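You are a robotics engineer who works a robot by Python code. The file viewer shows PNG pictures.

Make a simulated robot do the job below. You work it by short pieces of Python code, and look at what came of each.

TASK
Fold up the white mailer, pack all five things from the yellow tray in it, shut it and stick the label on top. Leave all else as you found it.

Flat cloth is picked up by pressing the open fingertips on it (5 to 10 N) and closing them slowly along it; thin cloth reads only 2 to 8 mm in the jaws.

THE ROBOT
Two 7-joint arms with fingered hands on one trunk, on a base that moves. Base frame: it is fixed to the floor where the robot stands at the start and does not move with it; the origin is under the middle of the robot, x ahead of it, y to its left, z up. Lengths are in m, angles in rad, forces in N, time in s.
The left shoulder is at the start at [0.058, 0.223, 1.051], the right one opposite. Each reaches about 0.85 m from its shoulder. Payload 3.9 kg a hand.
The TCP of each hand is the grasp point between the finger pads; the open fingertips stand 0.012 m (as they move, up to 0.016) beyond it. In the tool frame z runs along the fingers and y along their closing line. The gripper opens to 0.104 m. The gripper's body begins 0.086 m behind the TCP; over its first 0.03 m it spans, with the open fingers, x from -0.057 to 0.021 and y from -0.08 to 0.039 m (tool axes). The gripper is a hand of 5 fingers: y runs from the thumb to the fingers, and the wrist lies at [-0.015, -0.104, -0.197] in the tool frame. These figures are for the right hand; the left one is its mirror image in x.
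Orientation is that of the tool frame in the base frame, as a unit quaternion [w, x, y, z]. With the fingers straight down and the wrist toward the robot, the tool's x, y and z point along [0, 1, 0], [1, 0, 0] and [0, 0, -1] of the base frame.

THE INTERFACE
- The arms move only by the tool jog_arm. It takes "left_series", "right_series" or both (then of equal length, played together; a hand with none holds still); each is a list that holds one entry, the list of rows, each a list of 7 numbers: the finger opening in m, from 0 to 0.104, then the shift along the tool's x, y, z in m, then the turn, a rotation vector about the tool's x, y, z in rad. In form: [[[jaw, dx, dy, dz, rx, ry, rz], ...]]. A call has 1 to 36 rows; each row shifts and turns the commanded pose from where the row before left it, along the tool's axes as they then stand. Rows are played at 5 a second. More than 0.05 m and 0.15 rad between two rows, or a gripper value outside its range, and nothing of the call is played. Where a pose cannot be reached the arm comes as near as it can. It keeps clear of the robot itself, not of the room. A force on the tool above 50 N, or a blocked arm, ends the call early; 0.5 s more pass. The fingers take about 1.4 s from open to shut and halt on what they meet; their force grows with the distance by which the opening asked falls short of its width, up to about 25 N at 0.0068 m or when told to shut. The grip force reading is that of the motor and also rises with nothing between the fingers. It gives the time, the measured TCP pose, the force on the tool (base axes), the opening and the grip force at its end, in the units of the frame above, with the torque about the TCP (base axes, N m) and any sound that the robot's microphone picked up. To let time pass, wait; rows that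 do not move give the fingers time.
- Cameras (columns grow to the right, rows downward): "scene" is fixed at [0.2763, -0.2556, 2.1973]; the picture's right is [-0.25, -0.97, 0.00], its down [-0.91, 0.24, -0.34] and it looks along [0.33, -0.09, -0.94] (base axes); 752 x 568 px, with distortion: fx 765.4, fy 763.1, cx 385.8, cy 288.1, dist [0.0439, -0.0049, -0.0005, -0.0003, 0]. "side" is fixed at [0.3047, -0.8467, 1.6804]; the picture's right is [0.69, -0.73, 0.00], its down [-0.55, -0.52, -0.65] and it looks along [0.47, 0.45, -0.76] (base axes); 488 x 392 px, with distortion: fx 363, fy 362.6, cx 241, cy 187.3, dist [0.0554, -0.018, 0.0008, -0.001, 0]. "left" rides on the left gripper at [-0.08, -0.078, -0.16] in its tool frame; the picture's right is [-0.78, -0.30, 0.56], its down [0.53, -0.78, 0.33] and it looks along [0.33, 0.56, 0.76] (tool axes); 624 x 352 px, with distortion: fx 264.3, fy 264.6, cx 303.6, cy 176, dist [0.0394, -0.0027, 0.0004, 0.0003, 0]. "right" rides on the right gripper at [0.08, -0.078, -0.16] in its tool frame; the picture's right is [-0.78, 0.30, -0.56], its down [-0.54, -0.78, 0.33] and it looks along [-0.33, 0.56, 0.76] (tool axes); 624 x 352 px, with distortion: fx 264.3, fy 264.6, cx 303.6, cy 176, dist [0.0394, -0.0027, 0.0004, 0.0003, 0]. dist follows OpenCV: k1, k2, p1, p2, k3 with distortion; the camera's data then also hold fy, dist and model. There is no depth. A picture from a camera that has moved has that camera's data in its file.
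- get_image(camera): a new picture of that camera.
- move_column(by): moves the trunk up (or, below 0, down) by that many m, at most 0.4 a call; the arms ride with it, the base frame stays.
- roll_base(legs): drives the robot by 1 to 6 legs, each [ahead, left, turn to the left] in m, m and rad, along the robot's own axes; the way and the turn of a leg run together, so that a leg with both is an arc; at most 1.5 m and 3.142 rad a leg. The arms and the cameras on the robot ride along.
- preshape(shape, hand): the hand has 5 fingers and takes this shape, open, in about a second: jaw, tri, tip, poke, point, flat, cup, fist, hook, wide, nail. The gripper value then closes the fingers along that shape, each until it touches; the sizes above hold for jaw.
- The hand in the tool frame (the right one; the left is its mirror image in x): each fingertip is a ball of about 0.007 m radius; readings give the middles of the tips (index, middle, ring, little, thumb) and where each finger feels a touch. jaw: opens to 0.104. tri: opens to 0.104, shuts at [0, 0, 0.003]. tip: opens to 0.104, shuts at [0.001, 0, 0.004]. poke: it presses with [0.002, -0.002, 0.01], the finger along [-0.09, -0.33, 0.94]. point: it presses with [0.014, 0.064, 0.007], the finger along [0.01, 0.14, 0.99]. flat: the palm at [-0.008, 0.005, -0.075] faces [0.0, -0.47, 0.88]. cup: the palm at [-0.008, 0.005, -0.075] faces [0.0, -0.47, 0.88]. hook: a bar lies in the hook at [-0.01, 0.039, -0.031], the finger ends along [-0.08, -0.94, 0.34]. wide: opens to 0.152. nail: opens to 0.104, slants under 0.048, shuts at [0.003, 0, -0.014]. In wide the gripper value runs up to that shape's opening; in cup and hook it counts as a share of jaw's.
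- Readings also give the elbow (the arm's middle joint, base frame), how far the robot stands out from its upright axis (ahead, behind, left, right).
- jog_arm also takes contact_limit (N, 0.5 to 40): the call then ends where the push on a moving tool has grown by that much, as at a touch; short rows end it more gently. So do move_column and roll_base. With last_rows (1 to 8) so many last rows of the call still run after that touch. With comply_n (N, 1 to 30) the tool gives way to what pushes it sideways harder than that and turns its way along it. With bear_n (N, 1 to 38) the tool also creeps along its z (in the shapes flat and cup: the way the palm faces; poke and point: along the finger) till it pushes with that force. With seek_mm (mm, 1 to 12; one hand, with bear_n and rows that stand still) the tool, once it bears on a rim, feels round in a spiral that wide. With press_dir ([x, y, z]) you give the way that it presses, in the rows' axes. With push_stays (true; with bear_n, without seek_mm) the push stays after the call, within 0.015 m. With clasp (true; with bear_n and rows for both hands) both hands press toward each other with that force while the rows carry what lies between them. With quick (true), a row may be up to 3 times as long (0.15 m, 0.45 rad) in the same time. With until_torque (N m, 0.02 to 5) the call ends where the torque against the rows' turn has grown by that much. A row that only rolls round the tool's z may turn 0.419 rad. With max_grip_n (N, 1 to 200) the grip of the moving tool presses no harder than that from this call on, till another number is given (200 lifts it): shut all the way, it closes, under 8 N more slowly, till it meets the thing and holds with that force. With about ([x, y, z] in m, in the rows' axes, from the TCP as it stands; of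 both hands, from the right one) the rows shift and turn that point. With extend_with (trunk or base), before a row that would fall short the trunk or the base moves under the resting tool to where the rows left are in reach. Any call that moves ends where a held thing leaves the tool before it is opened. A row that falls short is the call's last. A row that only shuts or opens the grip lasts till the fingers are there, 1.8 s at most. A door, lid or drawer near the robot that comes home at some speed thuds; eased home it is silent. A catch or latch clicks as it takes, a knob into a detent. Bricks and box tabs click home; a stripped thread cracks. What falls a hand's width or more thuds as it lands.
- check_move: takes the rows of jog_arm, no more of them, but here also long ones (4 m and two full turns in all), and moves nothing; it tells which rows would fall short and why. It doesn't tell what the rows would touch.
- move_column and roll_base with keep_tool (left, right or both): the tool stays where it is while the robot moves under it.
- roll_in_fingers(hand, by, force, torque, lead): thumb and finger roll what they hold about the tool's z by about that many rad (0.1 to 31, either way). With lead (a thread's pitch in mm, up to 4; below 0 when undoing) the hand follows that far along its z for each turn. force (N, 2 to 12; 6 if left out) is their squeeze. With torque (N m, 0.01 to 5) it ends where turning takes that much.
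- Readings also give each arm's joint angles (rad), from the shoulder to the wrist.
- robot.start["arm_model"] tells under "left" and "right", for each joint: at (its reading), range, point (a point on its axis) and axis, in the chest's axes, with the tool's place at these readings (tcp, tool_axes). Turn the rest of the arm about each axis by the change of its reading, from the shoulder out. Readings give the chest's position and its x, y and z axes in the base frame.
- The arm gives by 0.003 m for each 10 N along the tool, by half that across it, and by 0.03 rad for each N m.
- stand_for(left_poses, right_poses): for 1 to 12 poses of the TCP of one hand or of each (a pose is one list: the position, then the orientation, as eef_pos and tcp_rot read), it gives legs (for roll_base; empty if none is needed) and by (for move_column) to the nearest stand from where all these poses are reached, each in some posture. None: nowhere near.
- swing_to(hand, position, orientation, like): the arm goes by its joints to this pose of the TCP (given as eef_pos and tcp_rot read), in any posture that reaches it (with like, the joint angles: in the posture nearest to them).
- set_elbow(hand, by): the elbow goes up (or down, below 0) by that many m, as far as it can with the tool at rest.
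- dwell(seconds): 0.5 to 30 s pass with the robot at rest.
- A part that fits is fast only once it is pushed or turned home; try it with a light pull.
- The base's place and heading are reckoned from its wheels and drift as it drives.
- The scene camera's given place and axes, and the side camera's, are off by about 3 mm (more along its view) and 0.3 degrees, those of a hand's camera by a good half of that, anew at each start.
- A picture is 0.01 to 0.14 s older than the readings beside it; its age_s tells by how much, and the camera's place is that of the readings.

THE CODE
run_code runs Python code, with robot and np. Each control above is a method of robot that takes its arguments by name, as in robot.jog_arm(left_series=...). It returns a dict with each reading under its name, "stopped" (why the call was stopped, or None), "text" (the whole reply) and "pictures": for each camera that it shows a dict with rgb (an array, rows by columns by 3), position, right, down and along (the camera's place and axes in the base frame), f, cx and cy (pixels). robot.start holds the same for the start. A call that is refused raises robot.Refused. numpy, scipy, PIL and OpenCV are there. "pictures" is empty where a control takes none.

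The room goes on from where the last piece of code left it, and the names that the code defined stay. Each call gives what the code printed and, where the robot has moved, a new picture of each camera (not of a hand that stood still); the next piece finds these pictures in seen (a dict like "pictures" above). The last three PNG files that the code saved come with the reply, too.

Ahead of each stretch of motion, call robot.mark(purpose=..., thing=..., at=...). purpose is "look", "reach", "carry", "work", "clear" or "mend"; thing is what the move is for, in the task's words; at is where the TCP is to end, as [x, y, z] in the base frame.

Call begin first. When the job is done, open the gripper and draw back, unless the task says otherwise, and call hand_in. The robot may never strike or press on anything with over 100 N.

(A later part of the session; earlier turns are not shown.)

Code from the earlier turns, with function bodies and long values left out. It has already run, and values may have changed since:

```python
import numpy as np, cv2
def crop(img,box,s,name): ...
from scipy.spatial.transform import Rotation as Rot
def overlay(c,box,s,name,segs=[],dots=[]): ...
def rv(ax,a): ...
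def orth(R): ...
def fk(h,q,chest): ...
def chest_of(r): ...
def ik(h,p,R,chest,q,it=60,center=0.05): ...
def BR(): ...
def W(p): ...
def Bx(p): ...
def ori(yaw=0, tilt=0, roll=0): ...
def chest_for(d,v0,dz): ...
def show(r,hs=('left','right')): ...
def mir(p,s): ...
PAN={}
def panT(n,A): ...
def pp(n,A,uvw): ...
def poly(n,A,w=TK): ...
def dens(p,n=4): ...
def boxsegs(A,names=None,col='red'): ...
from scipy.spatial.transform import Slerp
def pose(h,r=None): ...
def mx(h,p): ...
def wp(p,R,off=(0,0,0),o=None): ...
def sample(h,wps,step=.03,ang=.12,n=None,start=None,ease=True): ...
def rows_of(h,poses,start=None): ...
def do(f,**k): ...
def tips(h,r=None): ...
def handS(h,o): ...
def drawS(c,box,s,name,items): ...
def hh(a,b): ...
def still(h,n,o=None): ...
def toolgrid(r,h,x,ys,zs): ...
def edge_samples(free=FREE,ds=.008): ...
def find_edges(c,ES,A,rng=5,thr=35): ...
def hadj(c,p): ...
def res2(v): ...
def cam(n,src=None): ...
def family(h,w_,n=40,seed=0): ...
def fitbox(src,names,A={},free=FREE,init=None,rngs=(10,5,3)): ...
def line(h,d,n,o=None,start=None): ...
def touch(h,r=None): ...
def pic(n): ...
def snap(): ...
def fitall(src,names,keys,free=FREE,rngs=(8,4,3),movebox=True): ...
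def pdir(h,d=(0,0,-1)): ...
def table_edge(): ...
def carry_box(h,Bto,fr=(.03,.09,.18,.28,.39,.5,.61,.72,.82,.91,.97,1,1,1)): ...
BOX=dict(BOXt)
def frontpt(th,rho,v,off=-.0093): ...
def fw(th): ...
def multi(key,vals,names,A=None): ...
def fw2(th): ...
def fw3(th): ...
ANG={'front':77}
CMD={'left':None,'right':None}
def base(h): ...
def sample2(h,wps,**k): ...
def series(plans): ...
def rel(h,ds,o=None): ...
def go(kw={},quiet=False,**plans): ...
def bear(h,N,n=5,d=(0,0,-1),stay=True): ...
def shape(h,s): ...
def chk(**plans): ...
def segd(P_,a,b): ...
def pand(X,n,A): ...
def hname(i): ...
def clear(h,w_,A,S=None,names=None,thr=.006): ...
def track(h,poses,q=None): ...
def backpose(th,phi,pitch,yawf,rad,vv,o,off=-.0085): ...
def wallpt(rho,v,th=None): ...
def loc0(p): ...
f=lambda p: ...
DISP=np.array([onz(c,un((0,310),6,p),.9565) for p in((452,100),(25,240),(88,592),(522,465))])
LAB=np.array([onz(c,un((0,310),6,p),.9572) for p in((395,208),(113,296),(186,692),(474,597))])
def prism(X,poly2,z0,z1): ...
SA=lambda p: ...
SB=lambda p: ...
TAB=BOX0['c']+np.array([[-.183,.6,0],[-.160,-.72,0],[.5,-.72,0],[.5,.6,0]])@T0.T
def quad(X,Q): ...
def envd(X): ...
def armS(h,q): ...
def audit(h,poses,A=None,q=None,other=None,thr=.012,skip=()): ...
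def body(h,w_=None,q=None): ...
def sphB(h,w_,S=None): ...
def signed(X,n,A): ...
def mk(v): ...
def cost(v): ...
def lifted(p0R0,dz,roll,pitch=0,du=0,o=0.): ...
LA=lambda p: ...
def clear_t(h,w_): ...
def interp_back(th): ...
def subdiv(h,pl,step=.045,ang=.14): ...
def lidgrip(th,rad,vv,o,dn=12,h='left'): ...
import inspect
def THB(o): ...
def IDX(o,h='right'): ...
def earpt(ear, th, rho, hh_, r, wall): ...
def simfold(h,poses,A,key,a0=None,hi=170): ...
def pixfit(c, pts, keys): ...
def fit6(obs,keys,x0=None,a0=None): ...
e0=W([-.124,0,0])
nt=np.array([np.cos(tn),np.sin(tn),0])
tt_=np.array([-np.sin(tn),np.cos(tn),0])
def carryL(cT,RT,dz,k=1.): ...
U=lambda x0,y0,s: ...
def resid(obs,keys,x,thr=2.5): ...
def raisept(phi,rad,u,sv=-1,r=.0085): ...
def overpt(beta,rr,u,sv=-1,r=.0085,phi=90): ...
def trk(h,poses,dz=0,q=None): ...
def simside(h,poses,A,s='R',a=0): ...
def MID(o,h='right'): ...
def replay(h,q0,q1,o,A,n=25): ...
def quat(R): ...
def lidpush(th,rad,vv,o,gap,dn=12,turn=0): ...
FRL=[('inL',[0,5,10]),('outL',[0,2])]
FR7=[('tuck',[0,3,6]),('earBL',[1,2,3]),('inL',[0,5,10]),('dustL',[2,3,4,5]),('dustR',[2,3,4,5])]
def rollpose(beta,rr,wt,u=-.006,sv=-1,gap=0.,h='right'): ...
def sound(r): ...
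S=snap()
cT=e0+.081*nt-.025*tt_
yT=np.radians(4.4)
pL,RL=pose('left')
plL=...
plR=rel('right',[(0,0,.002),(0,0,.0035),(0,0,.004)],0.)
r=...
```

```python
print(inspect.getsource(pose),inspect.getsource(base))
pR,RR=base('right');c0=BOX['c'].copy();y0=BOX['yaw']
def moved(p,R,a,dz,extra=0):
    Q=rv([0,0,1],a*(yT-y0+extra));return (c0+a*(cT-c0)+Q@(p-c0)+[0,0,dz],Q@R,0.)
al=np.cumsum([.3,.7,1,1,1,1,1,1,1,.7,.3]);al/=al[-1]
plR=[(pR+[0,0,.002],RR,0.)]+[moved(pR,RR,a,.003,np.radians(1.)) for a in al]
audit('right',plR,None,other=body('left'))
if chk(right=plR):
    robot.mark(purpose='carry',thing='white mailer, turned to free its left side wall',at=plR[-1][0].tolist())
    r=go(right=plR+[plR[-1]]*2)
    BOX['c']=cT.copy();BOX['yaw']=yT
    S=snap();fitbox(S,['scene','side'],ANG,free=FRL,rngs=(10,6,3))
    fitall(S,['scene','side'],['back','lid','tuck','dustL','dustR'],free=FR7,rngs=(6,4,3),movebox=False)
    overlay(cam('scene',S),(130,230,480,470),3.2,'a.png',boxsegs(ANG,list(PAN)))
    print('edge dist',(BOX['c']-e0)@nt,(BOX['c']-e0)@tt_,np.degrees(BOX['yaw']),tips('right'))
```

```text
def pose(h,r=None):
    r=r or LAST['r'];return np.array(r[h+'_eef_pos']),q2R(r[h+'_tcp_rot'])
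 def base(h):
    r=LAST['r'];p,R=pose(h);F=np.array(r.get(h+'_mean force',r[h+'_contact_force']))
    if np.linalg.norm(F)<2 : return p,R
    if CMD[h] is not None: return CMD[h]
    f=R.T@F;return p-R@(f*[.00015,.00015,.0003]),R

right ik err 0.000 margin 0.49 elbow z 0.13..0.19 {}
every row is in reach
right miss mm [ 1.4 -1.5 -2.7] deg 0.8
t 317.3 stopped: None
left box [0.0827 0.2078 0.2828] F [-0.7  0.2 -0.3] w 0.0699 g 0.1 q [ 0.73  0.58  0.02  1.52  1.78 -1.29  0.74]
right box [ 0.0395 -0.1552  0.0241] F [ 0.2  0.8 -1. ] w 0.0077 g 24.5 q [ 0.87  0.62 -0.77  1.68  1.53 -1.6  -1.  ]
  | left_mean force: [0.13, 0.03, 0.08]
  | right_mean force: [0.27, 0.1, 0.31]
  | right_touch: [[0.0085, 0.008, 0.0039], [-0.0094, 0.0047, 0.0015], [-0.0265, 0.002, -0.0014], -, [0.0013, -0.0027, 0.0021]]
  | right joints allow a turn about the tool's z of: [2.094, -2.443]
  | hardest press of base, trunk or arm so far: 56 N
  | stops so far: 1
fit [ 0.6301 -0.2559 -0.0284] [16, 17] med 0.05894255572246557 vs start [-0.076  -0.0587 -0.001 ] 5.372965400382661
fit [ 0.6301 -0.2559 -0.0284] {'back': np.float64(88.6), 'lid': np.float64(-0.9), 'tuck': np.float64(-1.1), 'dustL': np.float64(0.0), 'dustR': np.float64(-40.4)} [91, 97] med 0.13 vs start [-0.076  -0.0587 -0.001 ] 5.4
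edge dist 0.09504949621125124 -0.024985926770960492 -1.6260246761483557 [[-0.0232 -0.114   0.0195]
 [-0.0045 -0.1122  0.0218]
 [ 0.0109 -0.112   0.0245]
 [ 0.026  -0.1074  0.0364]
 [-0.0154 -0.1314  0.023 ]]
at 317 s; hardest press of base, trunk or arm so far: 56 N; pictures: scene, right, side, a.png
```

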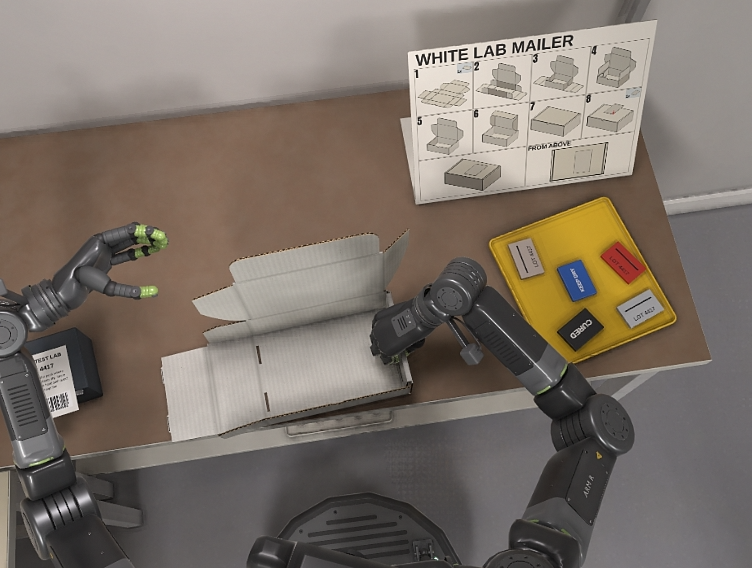

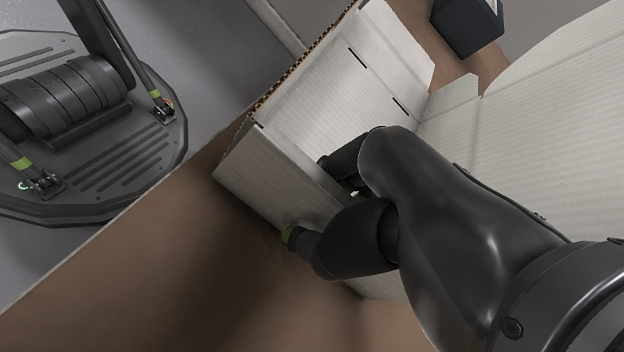

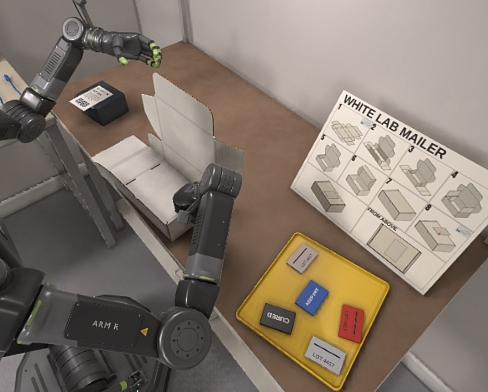

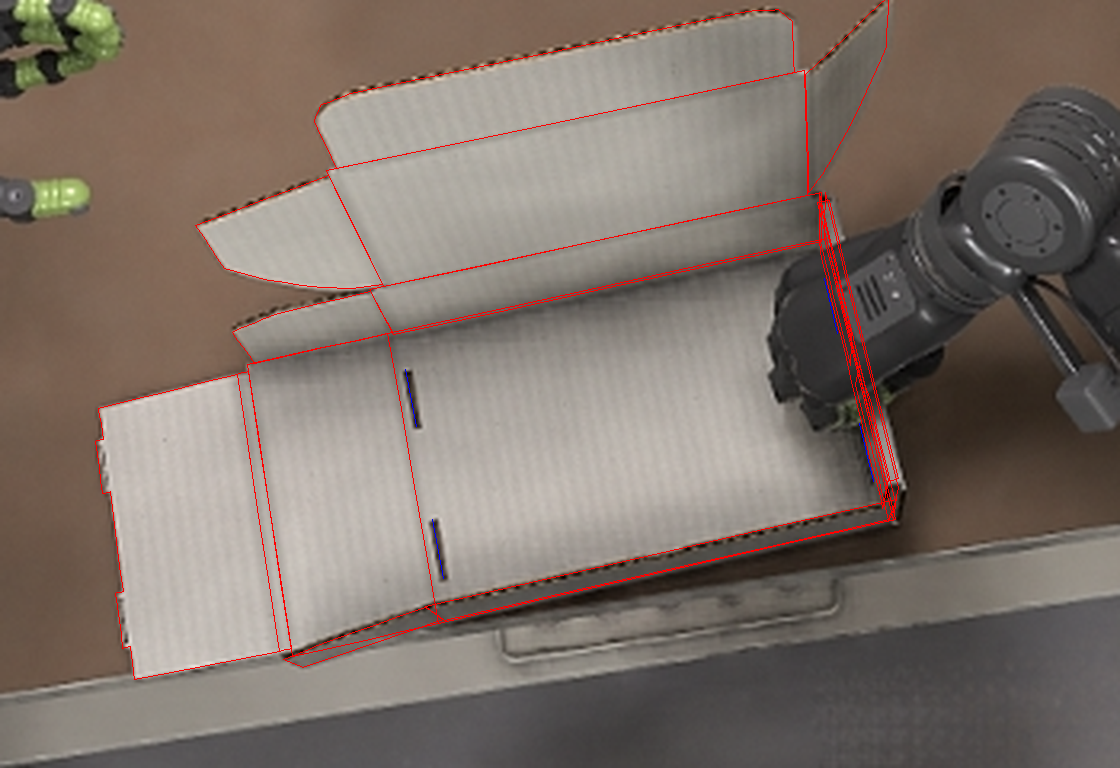

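```python
pR,RR=base('right')
plR=[(pR,rv([0,0,1],np.radians(a))@RR,0.) for a in(1,2.8,4.6,6,6.6)]
r=go(right=plR+[plR[-1]]*2)
Q=rv([0,0,1],np.radians(6.3));BOX['c']=pR+Q@(BOX['c']-pR);BOX['yaw']+=np.radians(6.3)
S=snap();fitbox(S,['scene','side'],ANG,free=FRL,rngs=(10,6,3))
fitall(S,['scene','side'],['back','lid','tuck','dustL','dustR'],free=FR7,rngs=(6,4,3),movebox=False)
overlay(cam('scene',S),(130,230,480,470),3.2,'a.png',boxsegs(ANG,list(PAN)))
print('edge dist',(BOX['c']-e0)@nt,(BOX['c']-e0)@tt_,np.degrees(BOX['yaw']),tips('right'))
print(np.round(Bx(TAB),3),np.round(Bx(DISP),3),np.round(Bx(LAB),3))
for h in('left','right'): print(h,np.round(Bx(track(h,[(*pose(h),0)])[0][4][1]),3))
```

```text
right miss mm [-2.8 -0.1 -0.7] deg 0.3
t 318.8 stopped: None
left box [0.1265 0.2139 0.2828] F [-0.2 -0.1  0.8] w 0.0699 g 0.1 q [ 0.73  0.58  0.02  1.52  1.78 -1.29  0.74]
right box [-0.0172 -0.1235  0.0234] F [-0.6 -1.4  3.4] w 0.0078 g 25.2 q [ 0.89  0.6  -0.78  1.64  1.56 -1.64 -1.1 ]
  | left_mean force: [-0.05, 0.61, -0.16]
  | right_mean force: [0.66, 0.1, 2.25]
  | right_touch: [[0.0082, 0.0076, 0.0034], [-0.0099, 0.0047, 0.0019], [-0.0261, 0.0026, -0.001], -, [0.001, -0.0032, 0.0015]]
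  | right joints allow a turn about the tool's z of: [2.269, -2.269]
  | hardest press of base, trunk or arm so far: 56 N
  | stops so far: 1
fit [ 0.6177 -0.255   0.0549] [16, 16] med 0.04182885416231622 vs start [-0.0884 -0.0593 -0.001 ] 10.144592327430129
fit [ 0.6177 -0.255   0.0549] {'back': np.float64(88.9), 'lid': np.float64(-1.7), 'tuck': np.float64(-1.1), 'dustL': np.float64(-0.1), 'dustR': np.float64(-40.4)} [92, 95] med 0.12 vs start [-0.0884 -0.0593 -0.001 ] 10.1
edge dist 0.08261520422551949 -0.025418152805153044 3.1456034748709665 [[-0.0246 -0.1133  0.0186]
 [-0.0055 -0.1117  0.0212]
 [ 0.0099 -0.1111  0.0239]
 [ 0.0248 -0.106   0.0359]
 [-0.0158 -0.1312  0.0223]]
[[ 0.023  0.666  0.001]
 [-0.187 -0.638  0.001]
 [ 0.463 -0.754  0.001]
 [ 0.695  0.545  0.001]] [[0.183 0.387 0.077]
 [0.178 0.504 0.077]
 [0.074 0.502 0.077]
 [0.074 0.387 0.077]] [[0.156 0.407 0.077]
 [0.154 0.483 0.077]
 [0.039 0.481 0.077]
 [0.041 0.405 0.077]]
left [-0.344  0.307  0.309]
right [-0.427 -0.131  0.31 ]
at 319 s; hardest press of base, trunk or arm so far: 56 N; pictures: scene, right, side, a.png
```

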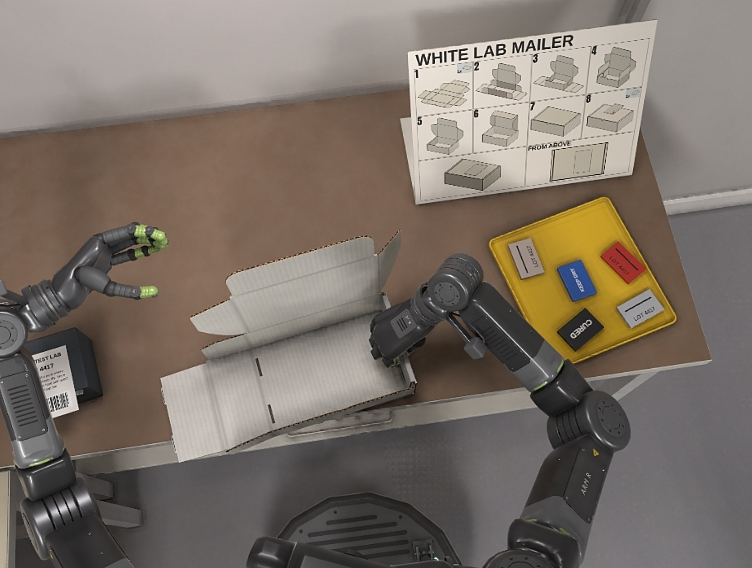

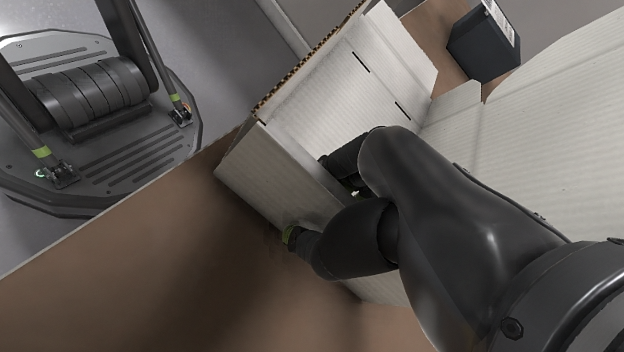

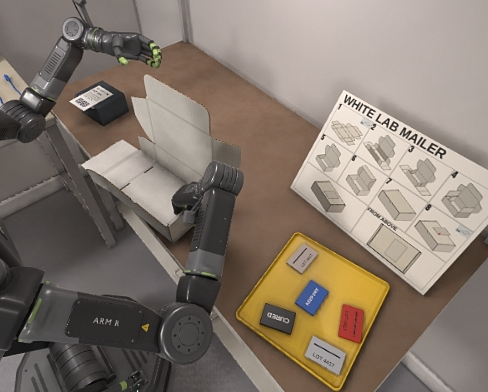

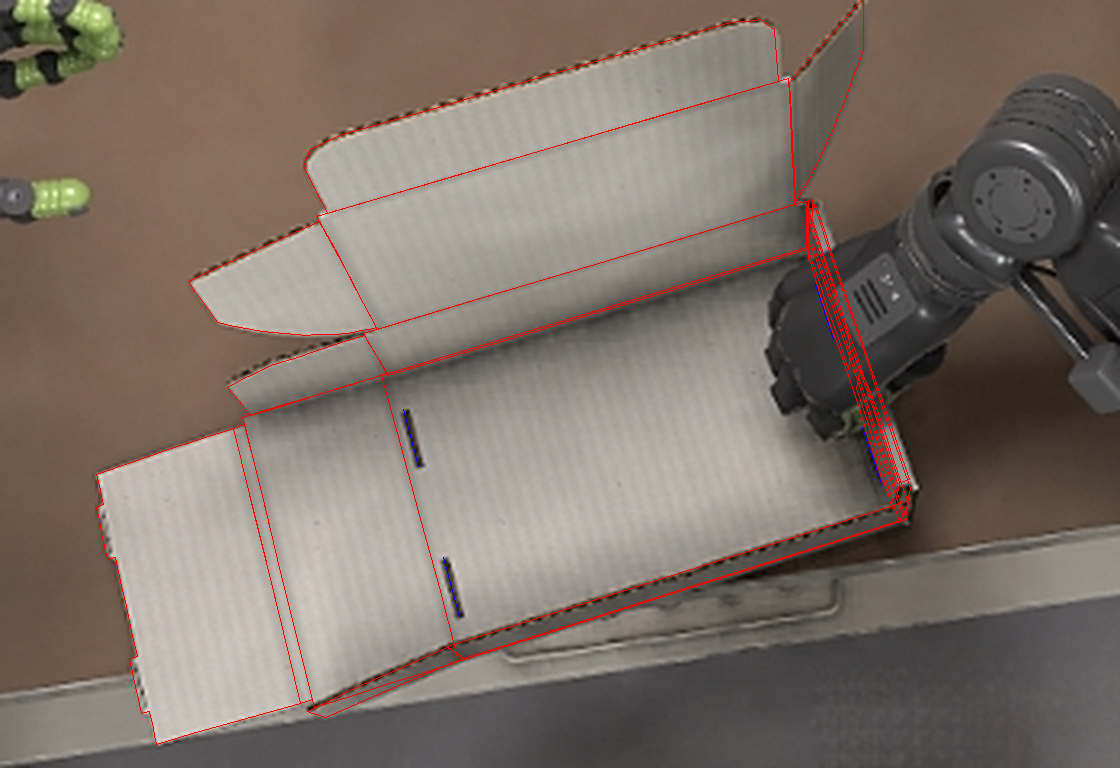

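```python
ANG.update(front=86,back=88,lid=-1,earFL=-4,earBL=-1,outR=89)
CMD['right']=None;CMD['left']=None
pR,RR=pose('right')
wr=[(pR,RR,.03),wp([-.012,-.1165,.0215],ori(92,-3),(0,0,0),.085),wp([-.01,-.114,.0185],ori(90,-3),(0,0,0),.104)]
plR=sample2('right',wr,n=8)
audit('right',plR[1:],ANG,other=body('left'),thr=.006)
O=.07;IL=lambda o:IDX(o,'left')
pL,RL=pose('left')
g=wp([.112,.214,.05],ori(-47,10),IL(O),O)
Rm=Slerp([0,1],Rot.from_matrix([RL,g[1]]))([.45,.85]).as_matrix()
wl=[(W([.125,.255,.2]),Rm[0],O),(W([.10,.262,.1]),Rm[1],O),g,wp([.107,.19,.041],ori(-46,10),IL(O),O)]
plL=sample2('left',wl,step=.03,ang=.13)
tr=audit('left',subdiv('left',plL,.008,.05),ANG,other=body('right'));print(len(plL),np.round(tr[-1][0],2))
w2=[]
for th,yaw,hh_,o in[(8,45,.038,O),(35,43,.037,O),(62,41,.036,O),(90,39,.036,.066),(115,36,.036,.062),(133,32,.036,.058),(146,29,.036,.056)]:
    w2.append(wp(earpt('earBL',th,.063,hh_,.007,89),ori(-yaw,11),IL(o),o))
A=dict(ANG);A['back']=89
fine=sample('left',w2,start=plL[-1],n=60,ease=False);sm=simfold('left',fine,A,'earBL')
print([(int(a),w) for a,w,_ in sm[::6]],sm[-1][:2])
tr=audit('left',fine[::2],[s[2] for s in sm[::2]],q=tr[-1][0],other=body('right',plR[-1]))
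for x_ in tr[::6]: print(np.round(x_[0],2),'%.2f'%x_[3],np.round(Bx(x_[4][3]),2))
chk(left=plL,right=plR)
```

```text
right ik err 0.000 margin 0.43 elbow z 0.16..0.18 {'earFR': '5mm row0 i0', 'outR': '3mm row0 thumb0', 'inR': '2mm row0 i0', 'base': '0mm row6 m0', 'table': '3mm row6 m0'}
left ik err 0.000 margin 0.44 elbow z 0.12..0.19 {'earBL': '8mm row45 i2'}
16 [ 0.6   1.1  -0.7   2.07  1.05 -0.89  0.2 ]
[(-1, ''), (11, 'i2'), (28, 'i2'), (43, 'i2'), (59, 'i2'), (74, 'i2'), (90, 'i2'), (106, 'i2'), (121, 'i2'), (136, 'i2')] (149, 'i2')
left ik err 0.000 margin 0.10 elbow z 0.12..0.19 {'earBL': '0mm row20 i2', 'inL': '11mm row13 thumb0', 'stripL': '12mm row15 thumb0', 'outL': '12mm row16 thumb0', 'back': '11mm row29 l2', 'lid': '11mm row29 l3', 'dustL': '10mm row29 l3'}
[ 0.6   1.11 -0.71  2.09  1.04 -0.88  0.21] 0.43 [-0.19  0.57  0.18]
[ 0.54  1.17 -0.73  2.24  0.88 -0.86  0.42] 0.28 [-0.21  0.58  0.19]
[ 0.51  1.14 -0.77  2.36  0.69 -0.95  0.61] 0.15 [-0.21  0.58  0.18]
[ 0.57  1.01 -0.85  2.41  0.55 -1.12  0.73] 0.10 [-0.19  0.55  0.15]
[ 0.66  0.84 -0.95  2.39  0.43 -1.29  0.84] 0.12 [-0.16  0.51  0.13]
every row is in reach
at 319 s; hardest press of base, trunk or arm so far: 56 N; pictures: scene, side
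```

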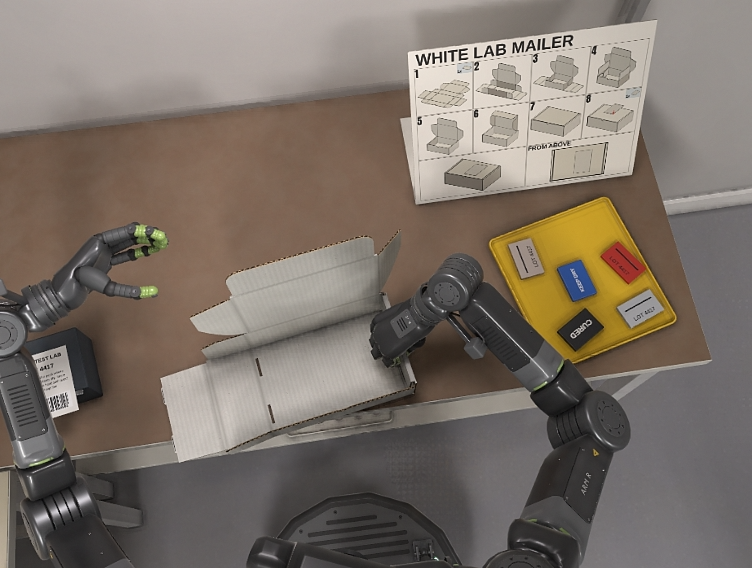

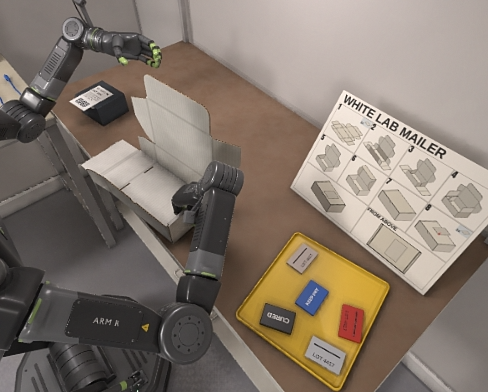

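```python
plL=sample2('left',wl[:3],step=.03,ang=.13)
if chk(left=plL,right=plR):
    robot.mark(purpose='reach',thing='back left ear of the white mailer, and its base to hold it',at=plL[-1][0].tolist())
    r=go(dict(max_grip_n=200),left=plL,right=plR,quiet=True)
    r=bear('right',18,n=7);show(r);print(tips('right'),touch('right'),sound(r))
    S=snap();fitbox(S,['scene','side'],ANG,free=FRL,rngs=(6,4,3))
    overlay(cam('scene',S),(130,230,480,470),3.2,'a.png',boxsegs(ANG,list(PAN)))
    overlay(cam('left',S),(0,0,624,352),1.8,'b.png',boxsegs(ANG,['earBL','outL','dustL','earFL']))
```

```text
every row is in reach
left miss mm [0.4 0.5 2.2] deg 0.4
right miss mm [1.2 0.4 1.7] deg 0.5
t 323.9 stopped: None
left box [0.0873 0.2481 0.049 ] F [ 0.3 -0.1 -0.2] w 0.0699 g 0.1 q [ 0.32  0.83 -0.17  2.05  1.07 -1.2  -0.12]
right box [-0.009  -0.1128  0.0161] F [-0.2 -3.9 18.1] w 0.0987 g 0.1 q [ 0.84  0.61 -0.76  1.68  1.5  -1.54 -0.97]
  | left_mean force: [0.02, 0.1, -0.04]
  | right_mean force: [-0.15, -2.44, 13.02]
  | right_still pressing with: 18
  | right_touch: [-, [-0.0083, 0.0598, 0.011], -, -, -]
  | right joints allow a turn about the tool's z of: [2.094, -2.443]
  | hardest press of base, trunk or arm so far: 56 N
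  | stops so far: 1
[[-0.0153 -0.0539  0.0126]
 [ 0.0016 -0.0554  0.0119]
 [ 0.0185 -0.053   0.0148]
 [ 0.0338 -0.0577  0.0331]
 [-0.0088 -0.1719  0.0145]] [(1, array([-0.0009, -0.0531,  0.0042]))] []
fit [ 0.6164 -0.2545  0.0613] [11, 12] med 0.05519261137672947 vs start [-0.0897 -0.059  -0.001 ] 10.509721845094186
at 324 s; hardest press of base, trunk or arm so far: 56 N; pictures: scene, right, left, side, a.png, b.png
```

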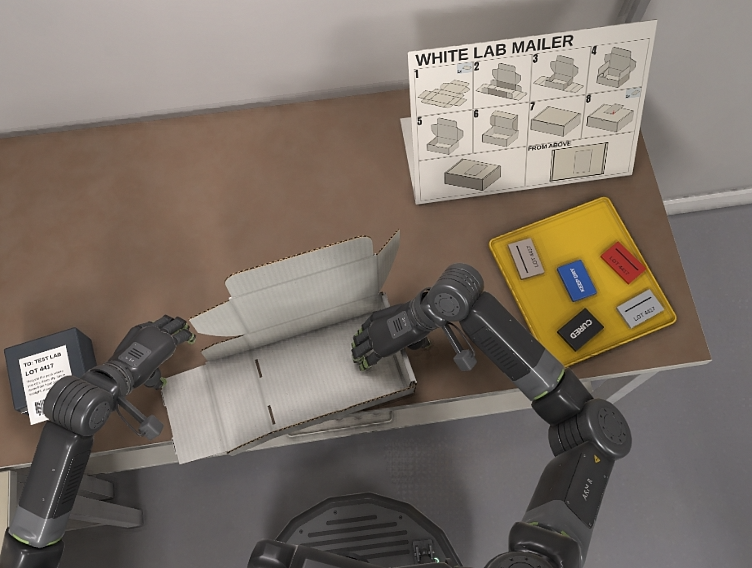

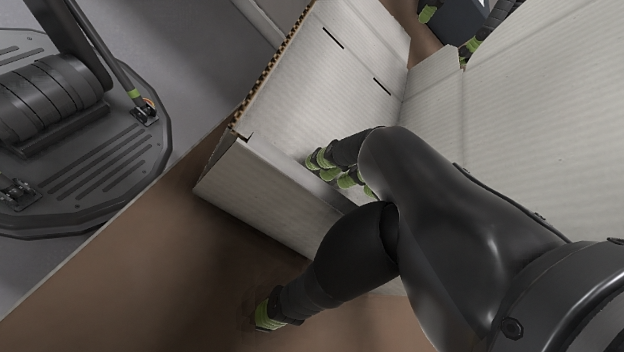

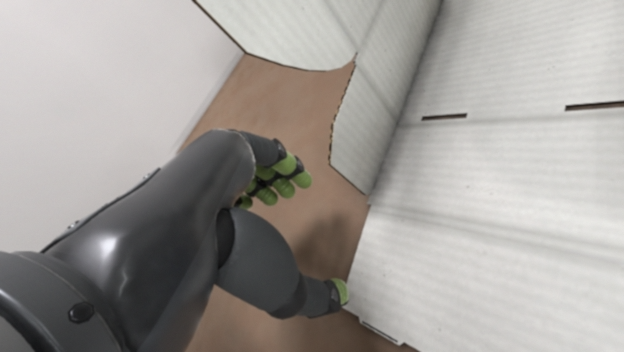

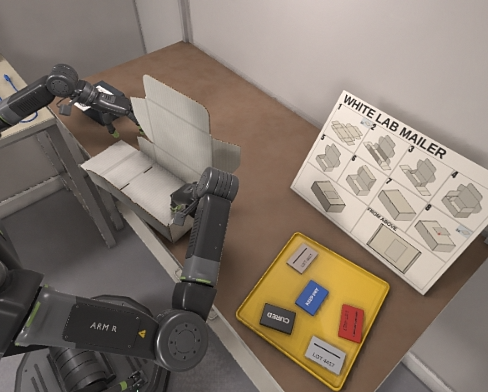

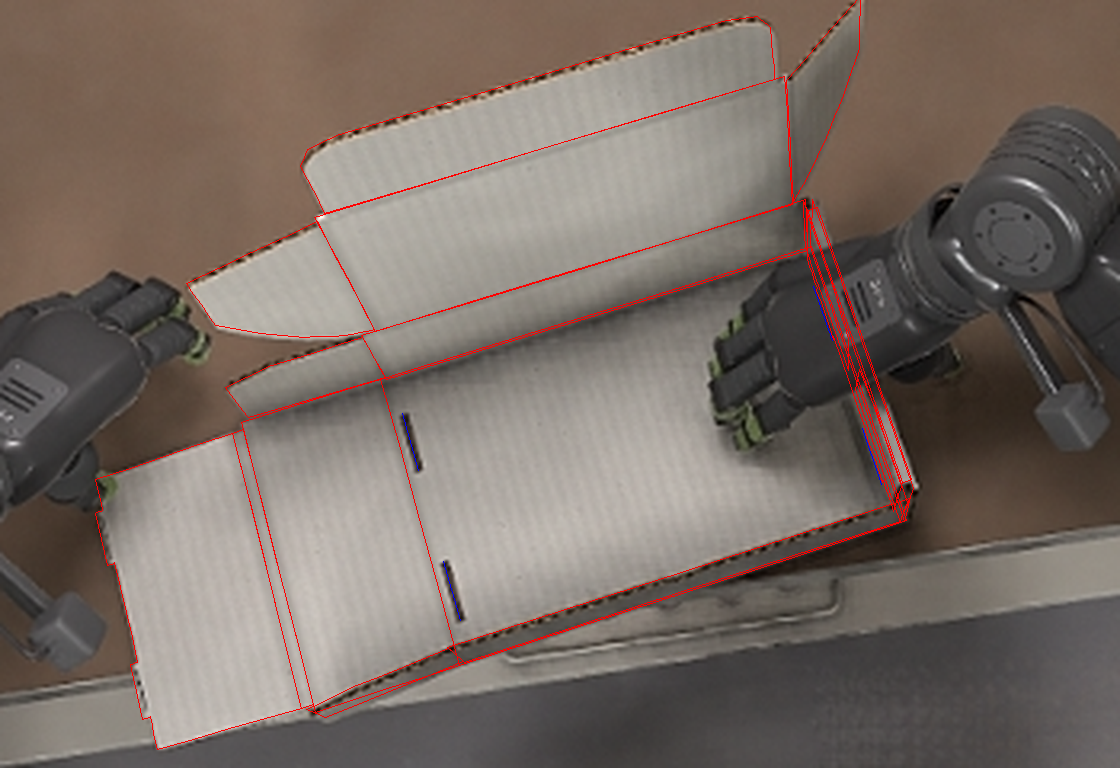

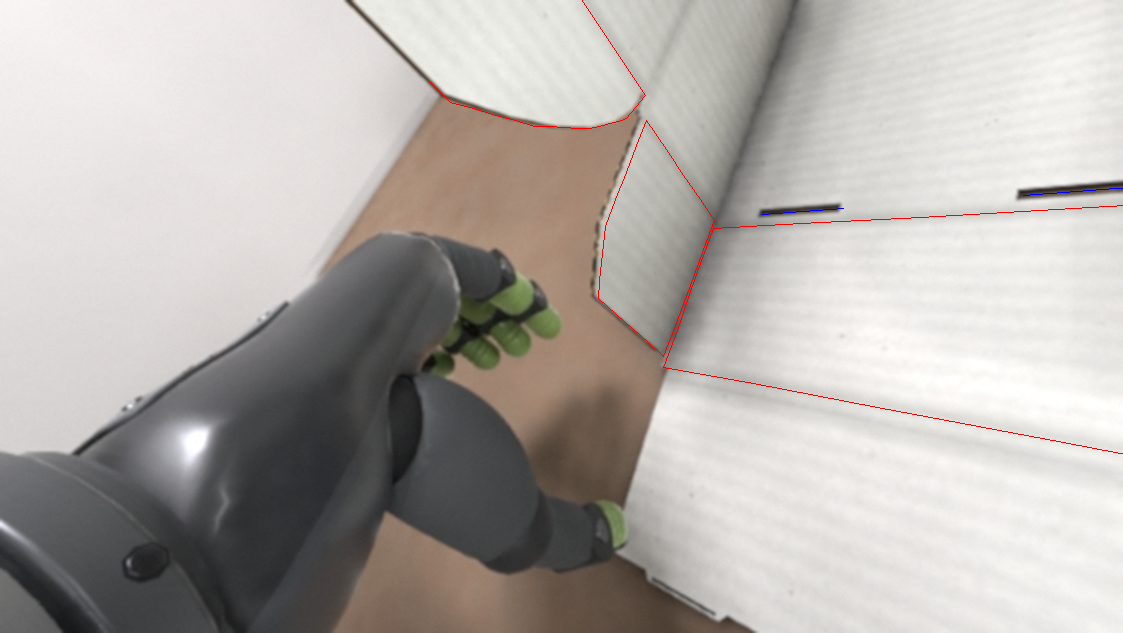

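```python
CMD['left']=None
def w2f(th,yaw,hh_,o): return wp(earpt('earBL',th,.063,hh_,.007,89),ori(-yaw,11),IL(o),o)
wl=[wp([.107,.191,.041],ori(-46,10),IL(O),O),w2f(8,45,.038,O),w2f(25,44,.037,O),w2f(45,42,.037,O)]
plL=sample2('left',wl,step=.012)
if chk(left=plL):
    robot.mark(purpose='work',thing='back left ear of the white mailer',at=w2f(146,29,.036,.056)[0].tolist())
    r=go(left=plL+[plL[-1]]*2);print(tips('left'),touch('left'))
```

```text
every row is in reach
left miss mm [ 1.1  1.5 -2.2] deg 0.4
t 327.4 stopped: None
left box [0.0191 0.207  0.0319] F [ 0.3 -0.  -0.6] w 0.0697 g 0.0 q [ 0.13  0.77 -0.19  2.33  0.78 -1.22  0.16]
right box [-0.0073 -0.1142  0.0156] F [-0.9 -5.7 17.6] w 0.0988 g 0.0 q [ 0.84  0.61 -0.76  1.68  1.5  -1.54 -0.97]
  | left_mean force: [0.52, 0.63, -0.21]
  | left_touch: [[-0.0148, 0.0474, -0.0288], -, -, -, -]
  | right_mean force: [-0.82, -5.41, 17.8]
  | right_still pressing with: 18
  | right_touch: [-, [-0.0076, 0.0615, 0.0107], -, -, -]
  | left joints allow a turn about the tool's z of: [3.84, -1.571]
  | hardest press of base, trunk or arm so far: 56 N
  | stops so far: 1
[[ 0.0451  0.1752  0.0369]
 [ 0.0585  0.1855  0.0364]
 [ 0.0689  0.1988  0.0403]
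 [ 0.0778  0.2118  0.0533]
 [-0.0118  0.2347  0.0202]] [(0, array([0.0395, 0.1687, 0.0694]))]
at 327 s; hardest press of base, trunk or arm so far: 56 N; pictures: scene, left, side
```

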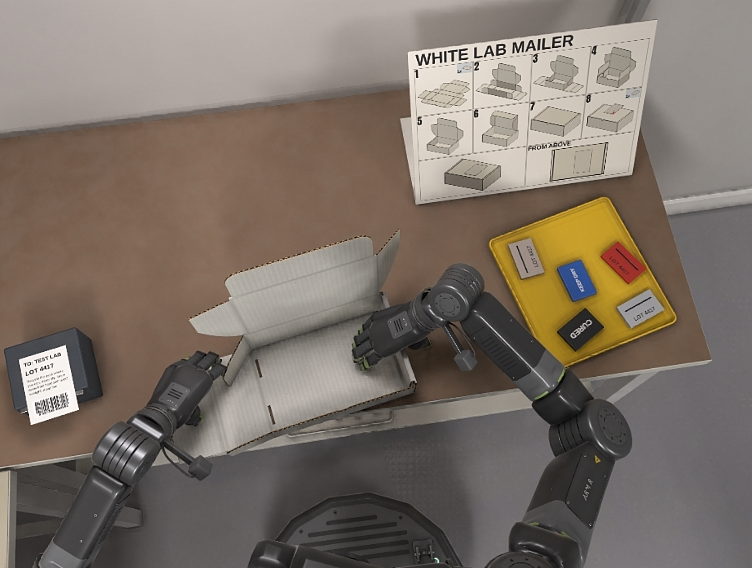

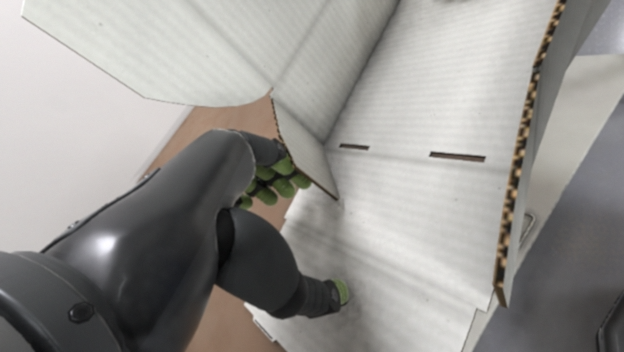

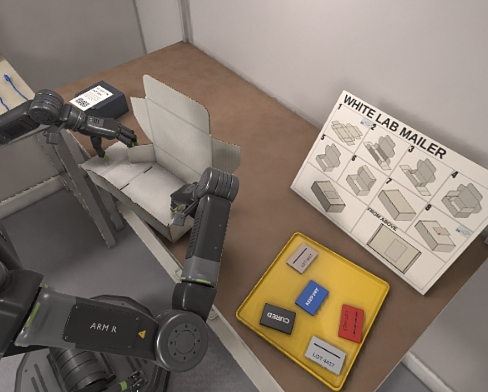

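```python
wl=[w2f(62,41,.037,O),w2f(90,39,.037,.066),w2f(115,36,.037,.062),w2f(133,32,.037,.058),w2f(144,29,.037,.056)]
plL=sample2('left',wl,step=.014)
A=dict(ANG);A.update(back=89,earBL=45)
fine=subdiv('left',plL,.004,.03);sm=simfold('left',fine,A,'earBL');print(sm[-1][:2])
tr=audit('left',fine[::2],[s[2] for s in sm[::2]],other=body('right'))
if chk(left=plL):
    r=go(left=plL+[plL[-1]]*2);print(tips('left'),touch('left'))
    S=snap();ANG.update(earBL=147)
    overlay(cam('scene',S),(190,290,330,460),6,'a.png',multi('earBL',[135,142,149,156],['earBL']))
    overlay(cam('right',S),(330,0,520,150),6,'b.png',multi('earBL',[135,142,149,156],['earBL']))
```

```text
(147, 'i2')
left ik err 0.000 margin 0.10 elbow z 0.09..0.12 {'earBL': '0mm row16 i2', 'inL': '10mm row0 thumb0', 'dustL': '11mm row18 l3'}
every row is in reach
left miss mm [ 2.2 -1.5  0.7] deg 0.4
t 330.4 stopped: None
left box [0.0143 0.0972 0.0362] F [-0.5  1.2  0. ] w 0.0554 g 0.0 q [ 0.35  0.37 -0.57  2.32  0.2  -1.57  0.48]
right box [-0.0091 -0.1147  0.0147] F [-0.4 -3.9 18.1] w 0.0988 g 0.1 q [ 0.84  0.61 -0.76  1.68  1.5  -1.54 -0.97]
  | left_mean force: [-0.54, 0.47, -0.19]
  | left_touch: [-, [0.0123, 0.0618, -0.0278], -, -, -]
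  | right_mean force: [-0.69, -4.97, 18.08]
  | right_still pressing with: 18
  | right_touch: [-, [-0.0081, 0.0629, 0.0105], -, -, -]
  | left joints allow a turn about the tool's z of: [4.189, -1.047]
  | hardest press of base, trunk or arm so far: 56 N
  | stops so far: 1
[[ 0.0422  0.0754  0.0384]
 [ 0.051   0.0898  0.0392]
 [ 0.0586  0.104   0.0428]
 [ 0.0653  0.1167  0.0547]
 [-0.0165  0.1139  0.0264]] [(1, array([0.0688, 0.0811, 0.0751]))]
at 330 s; hardest press of base, trunk or arm so far: 56 N; pictures: scene, left, side, a.png, b.png
```

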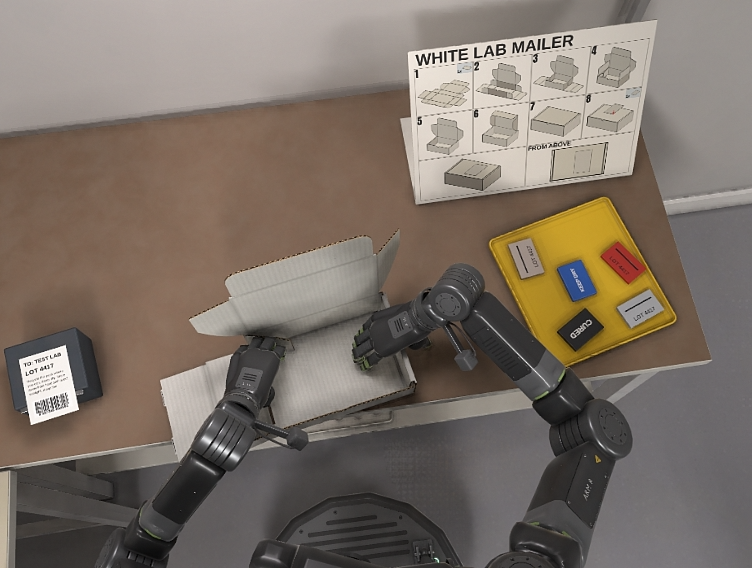

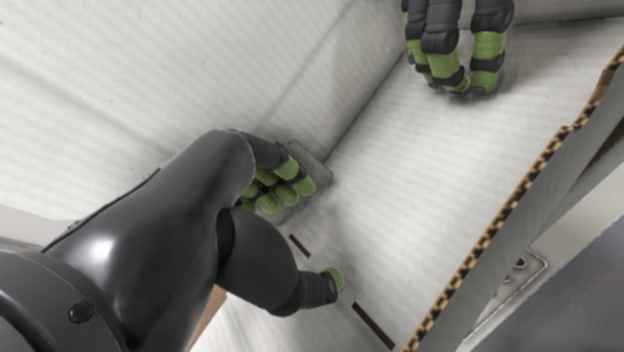

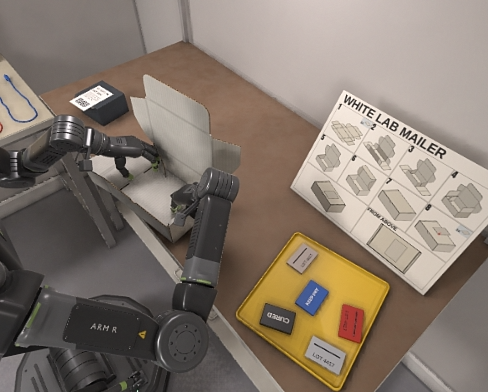

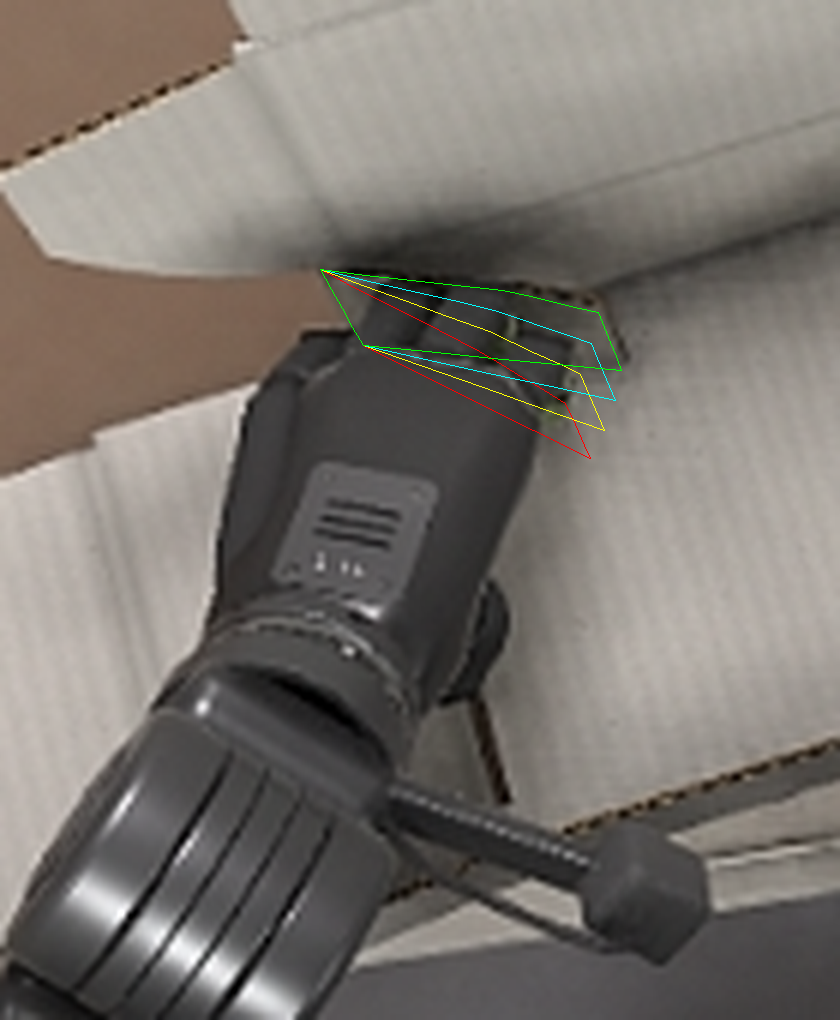

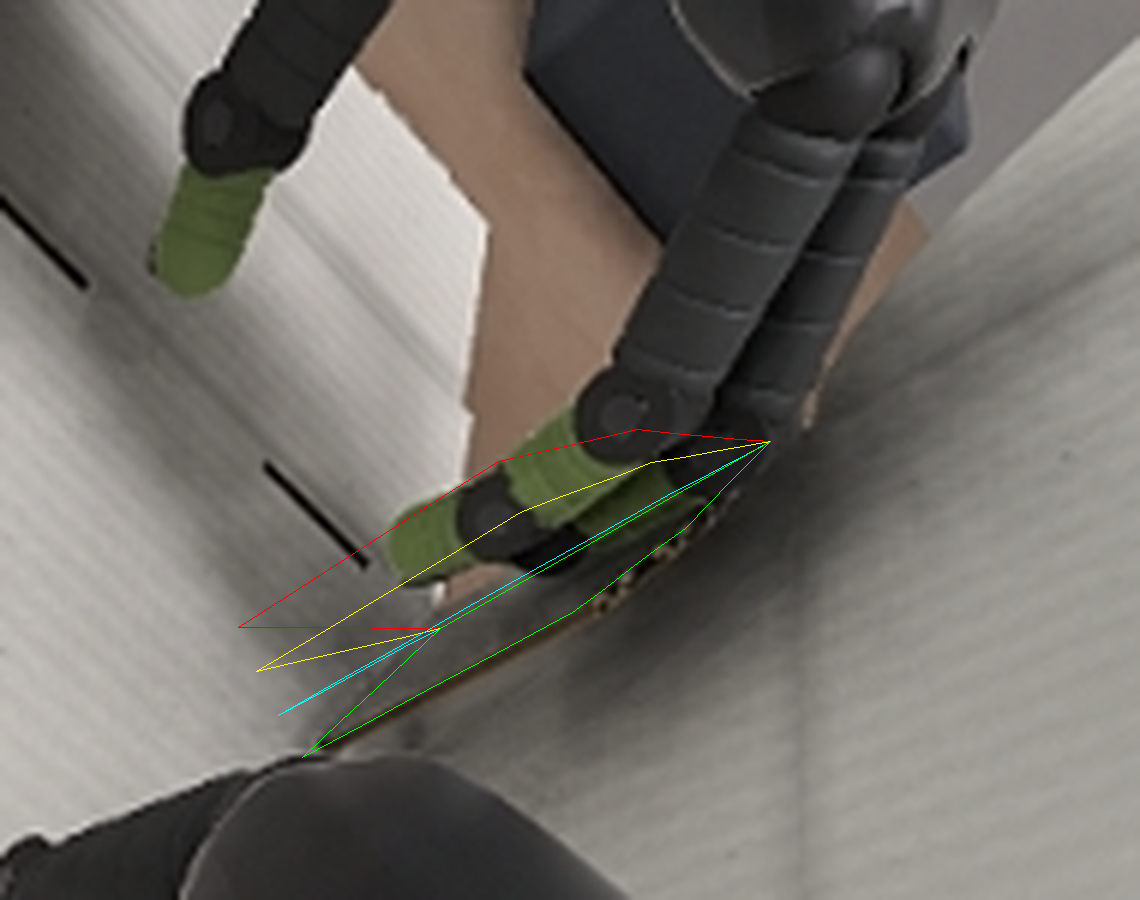

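```python
def handS(h,o):
    y=o/2+.007;S=[(0,-y,.002,.0078),(.001,-(.8*y+.009),-.013,.0095),(.002,-(.6*y+.02),-.03,.011),(.003,-(.3*y+.03),-.047,.015),(.004,-(.1*y+.036),-.065,.019),(.004,-.04,-.092,.02)]
    for x0,x1,zt,pb in((.012,.006,.003,.030),(-.008,-.011,.004,.038),(-.028,-.028,0,.034),(-.046,-.043,-.015,.028)):
        tip=np.array([x1,y,zt]);m=np.array([x0,.022,-.078]);pip=np.array([(x0+x1)/2,pb+.45*y,-.034+zt/2])
        for a in(0,.33,.66,1): S.append((*(tip+(pip-tip)*a),.007+.0025*a))
        S.append((*((pip+m)/2),.011));S.append((*m,.012))
    for x in(.003,-.018,-.038):
        for a in(0,.33,.66,1): S.append((x,.012-.062*a,-.087-.04*a,.019))
    S+=[(-.015,-.071,-.153,.037),(-.015,-.104,-.197,.052),(.088,-.088,-.172,.024),(.05,-.08,-.165,.012)]
    S=np.array(S)
    if h=='left':S[:,0]*=-1
    return S
CMD['left']=None
ANG.update(earBL=95,front=85)
OT=.09
w1=[wp([.024,.118,.042],ori(-38,13),IL(.06),.06),wp([.014,.158,.06],ori(-52,20),IL(.07),.07),
    wp([-.06,.232,.042],ori(-72,32),THB(OT),OT),wp([-.108,.218,.037],ori(-82,37),THB(OT),OT),wp(earpt('earFL',-16,.062,.034,.0078,85),ori(-82,37),THB(OT),OT)]
pl1=sample2('left',w1,step=.026,ang=.12)
fine=subdiv('left',pl1,.006,.04)
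tr=audit('left',fine[14:],ANG,q=track('left',fine[:14])[-1][0],other=body('right'));print(len(pl1),np.round(tr[-1][0],2))
w2=[wp(earpt('earFL',th,.061,.034,.0078,wall),ori(-yaw,t),THB(OT),OT) for th,yaw,t,wall in[(5,82,37,88),(35,83,37,90),(65,85,36,89),(95,88,35,87),(125,90,34,85),(148,92,34,84)]]
fine=sample('left',w2,start=pl1[-1],n=60,ease=False);sm=simfold('left',fine,ANG,'earFL')
print([(int(a),w) for a,w,_ in sm[::6]],sm[-1][:2])
tr=audit('left',fine[::2],[s[2] for s in sm[::2]],q=tr[-1][0],other=body('right'),thr=.02)
pl2=sample('left',w2,start=pl1[-1],step=.016)
print(len(pl1)+len(pl2));chk(left=pl1+pl2)
```

```text
left ik err 0.000 margin 0.11 elbow z 0.08..0.27 {'earFL': '9mm row30 thumb0', 'front': '8mm row34 m0'}
14 [-0.21  0.78 -0.04  2.38  1.63 -0.88 -0.83]
[(-4, ''), (4, 'thumb1'), (21, 'thumb0'), (37, 'thumb0'), (54, 'thumb0'), (70, 'thumb0'), (87, 'thumb0'), (103, 'thumb0'), (120, 'thumb0'), (135, 'thumb0')] (149, 'thumb0')
left ik err 0.000 margin 0.14 elbow z 0.07..0.08 {'front': '9mm row0 m0', 'earFL': '0mm row28 thumb0'}
28
every row is in reach
at 330 s; hardest press of base, trunk or arm so far: 56 N; pictures: scene, side
```

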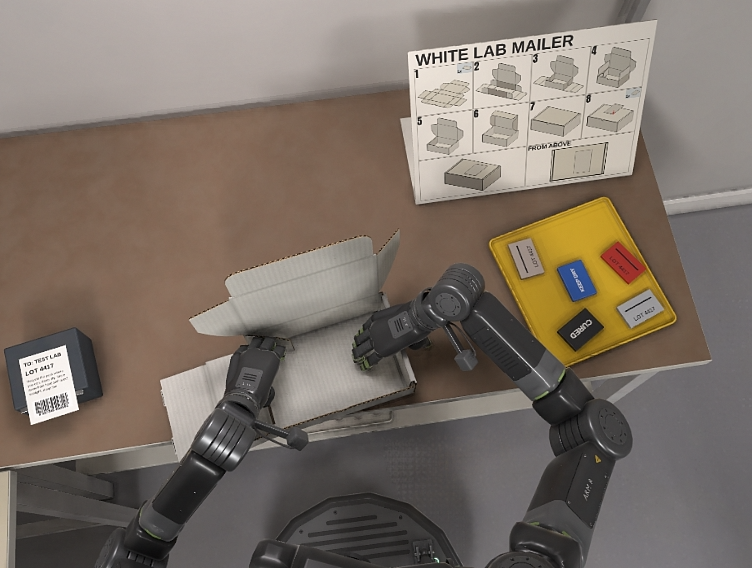

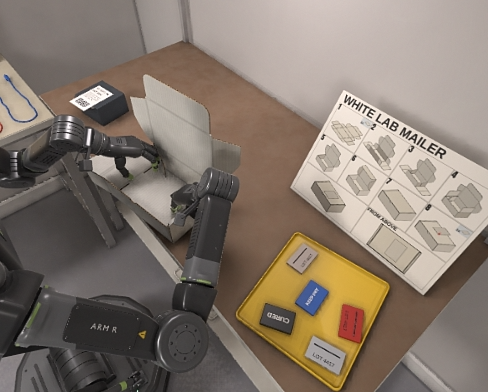

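```python
crop(S['scene']['rgb'],(0,420,150,568),5,'a.png');crop(S['side']['rgb'],(0,20,110,160),6,'b.png')
for x_ in tr[::10]: print(np.round(x_[4][3],3))
```

```text
[0.252 0.265 0.96 ]
[0.309 0.252 0.954]
[0.377 0.221 0.952]
at 330 s; hardest press of base, trunk or arm so far: 56 N; pictures: a.png, b.png
```

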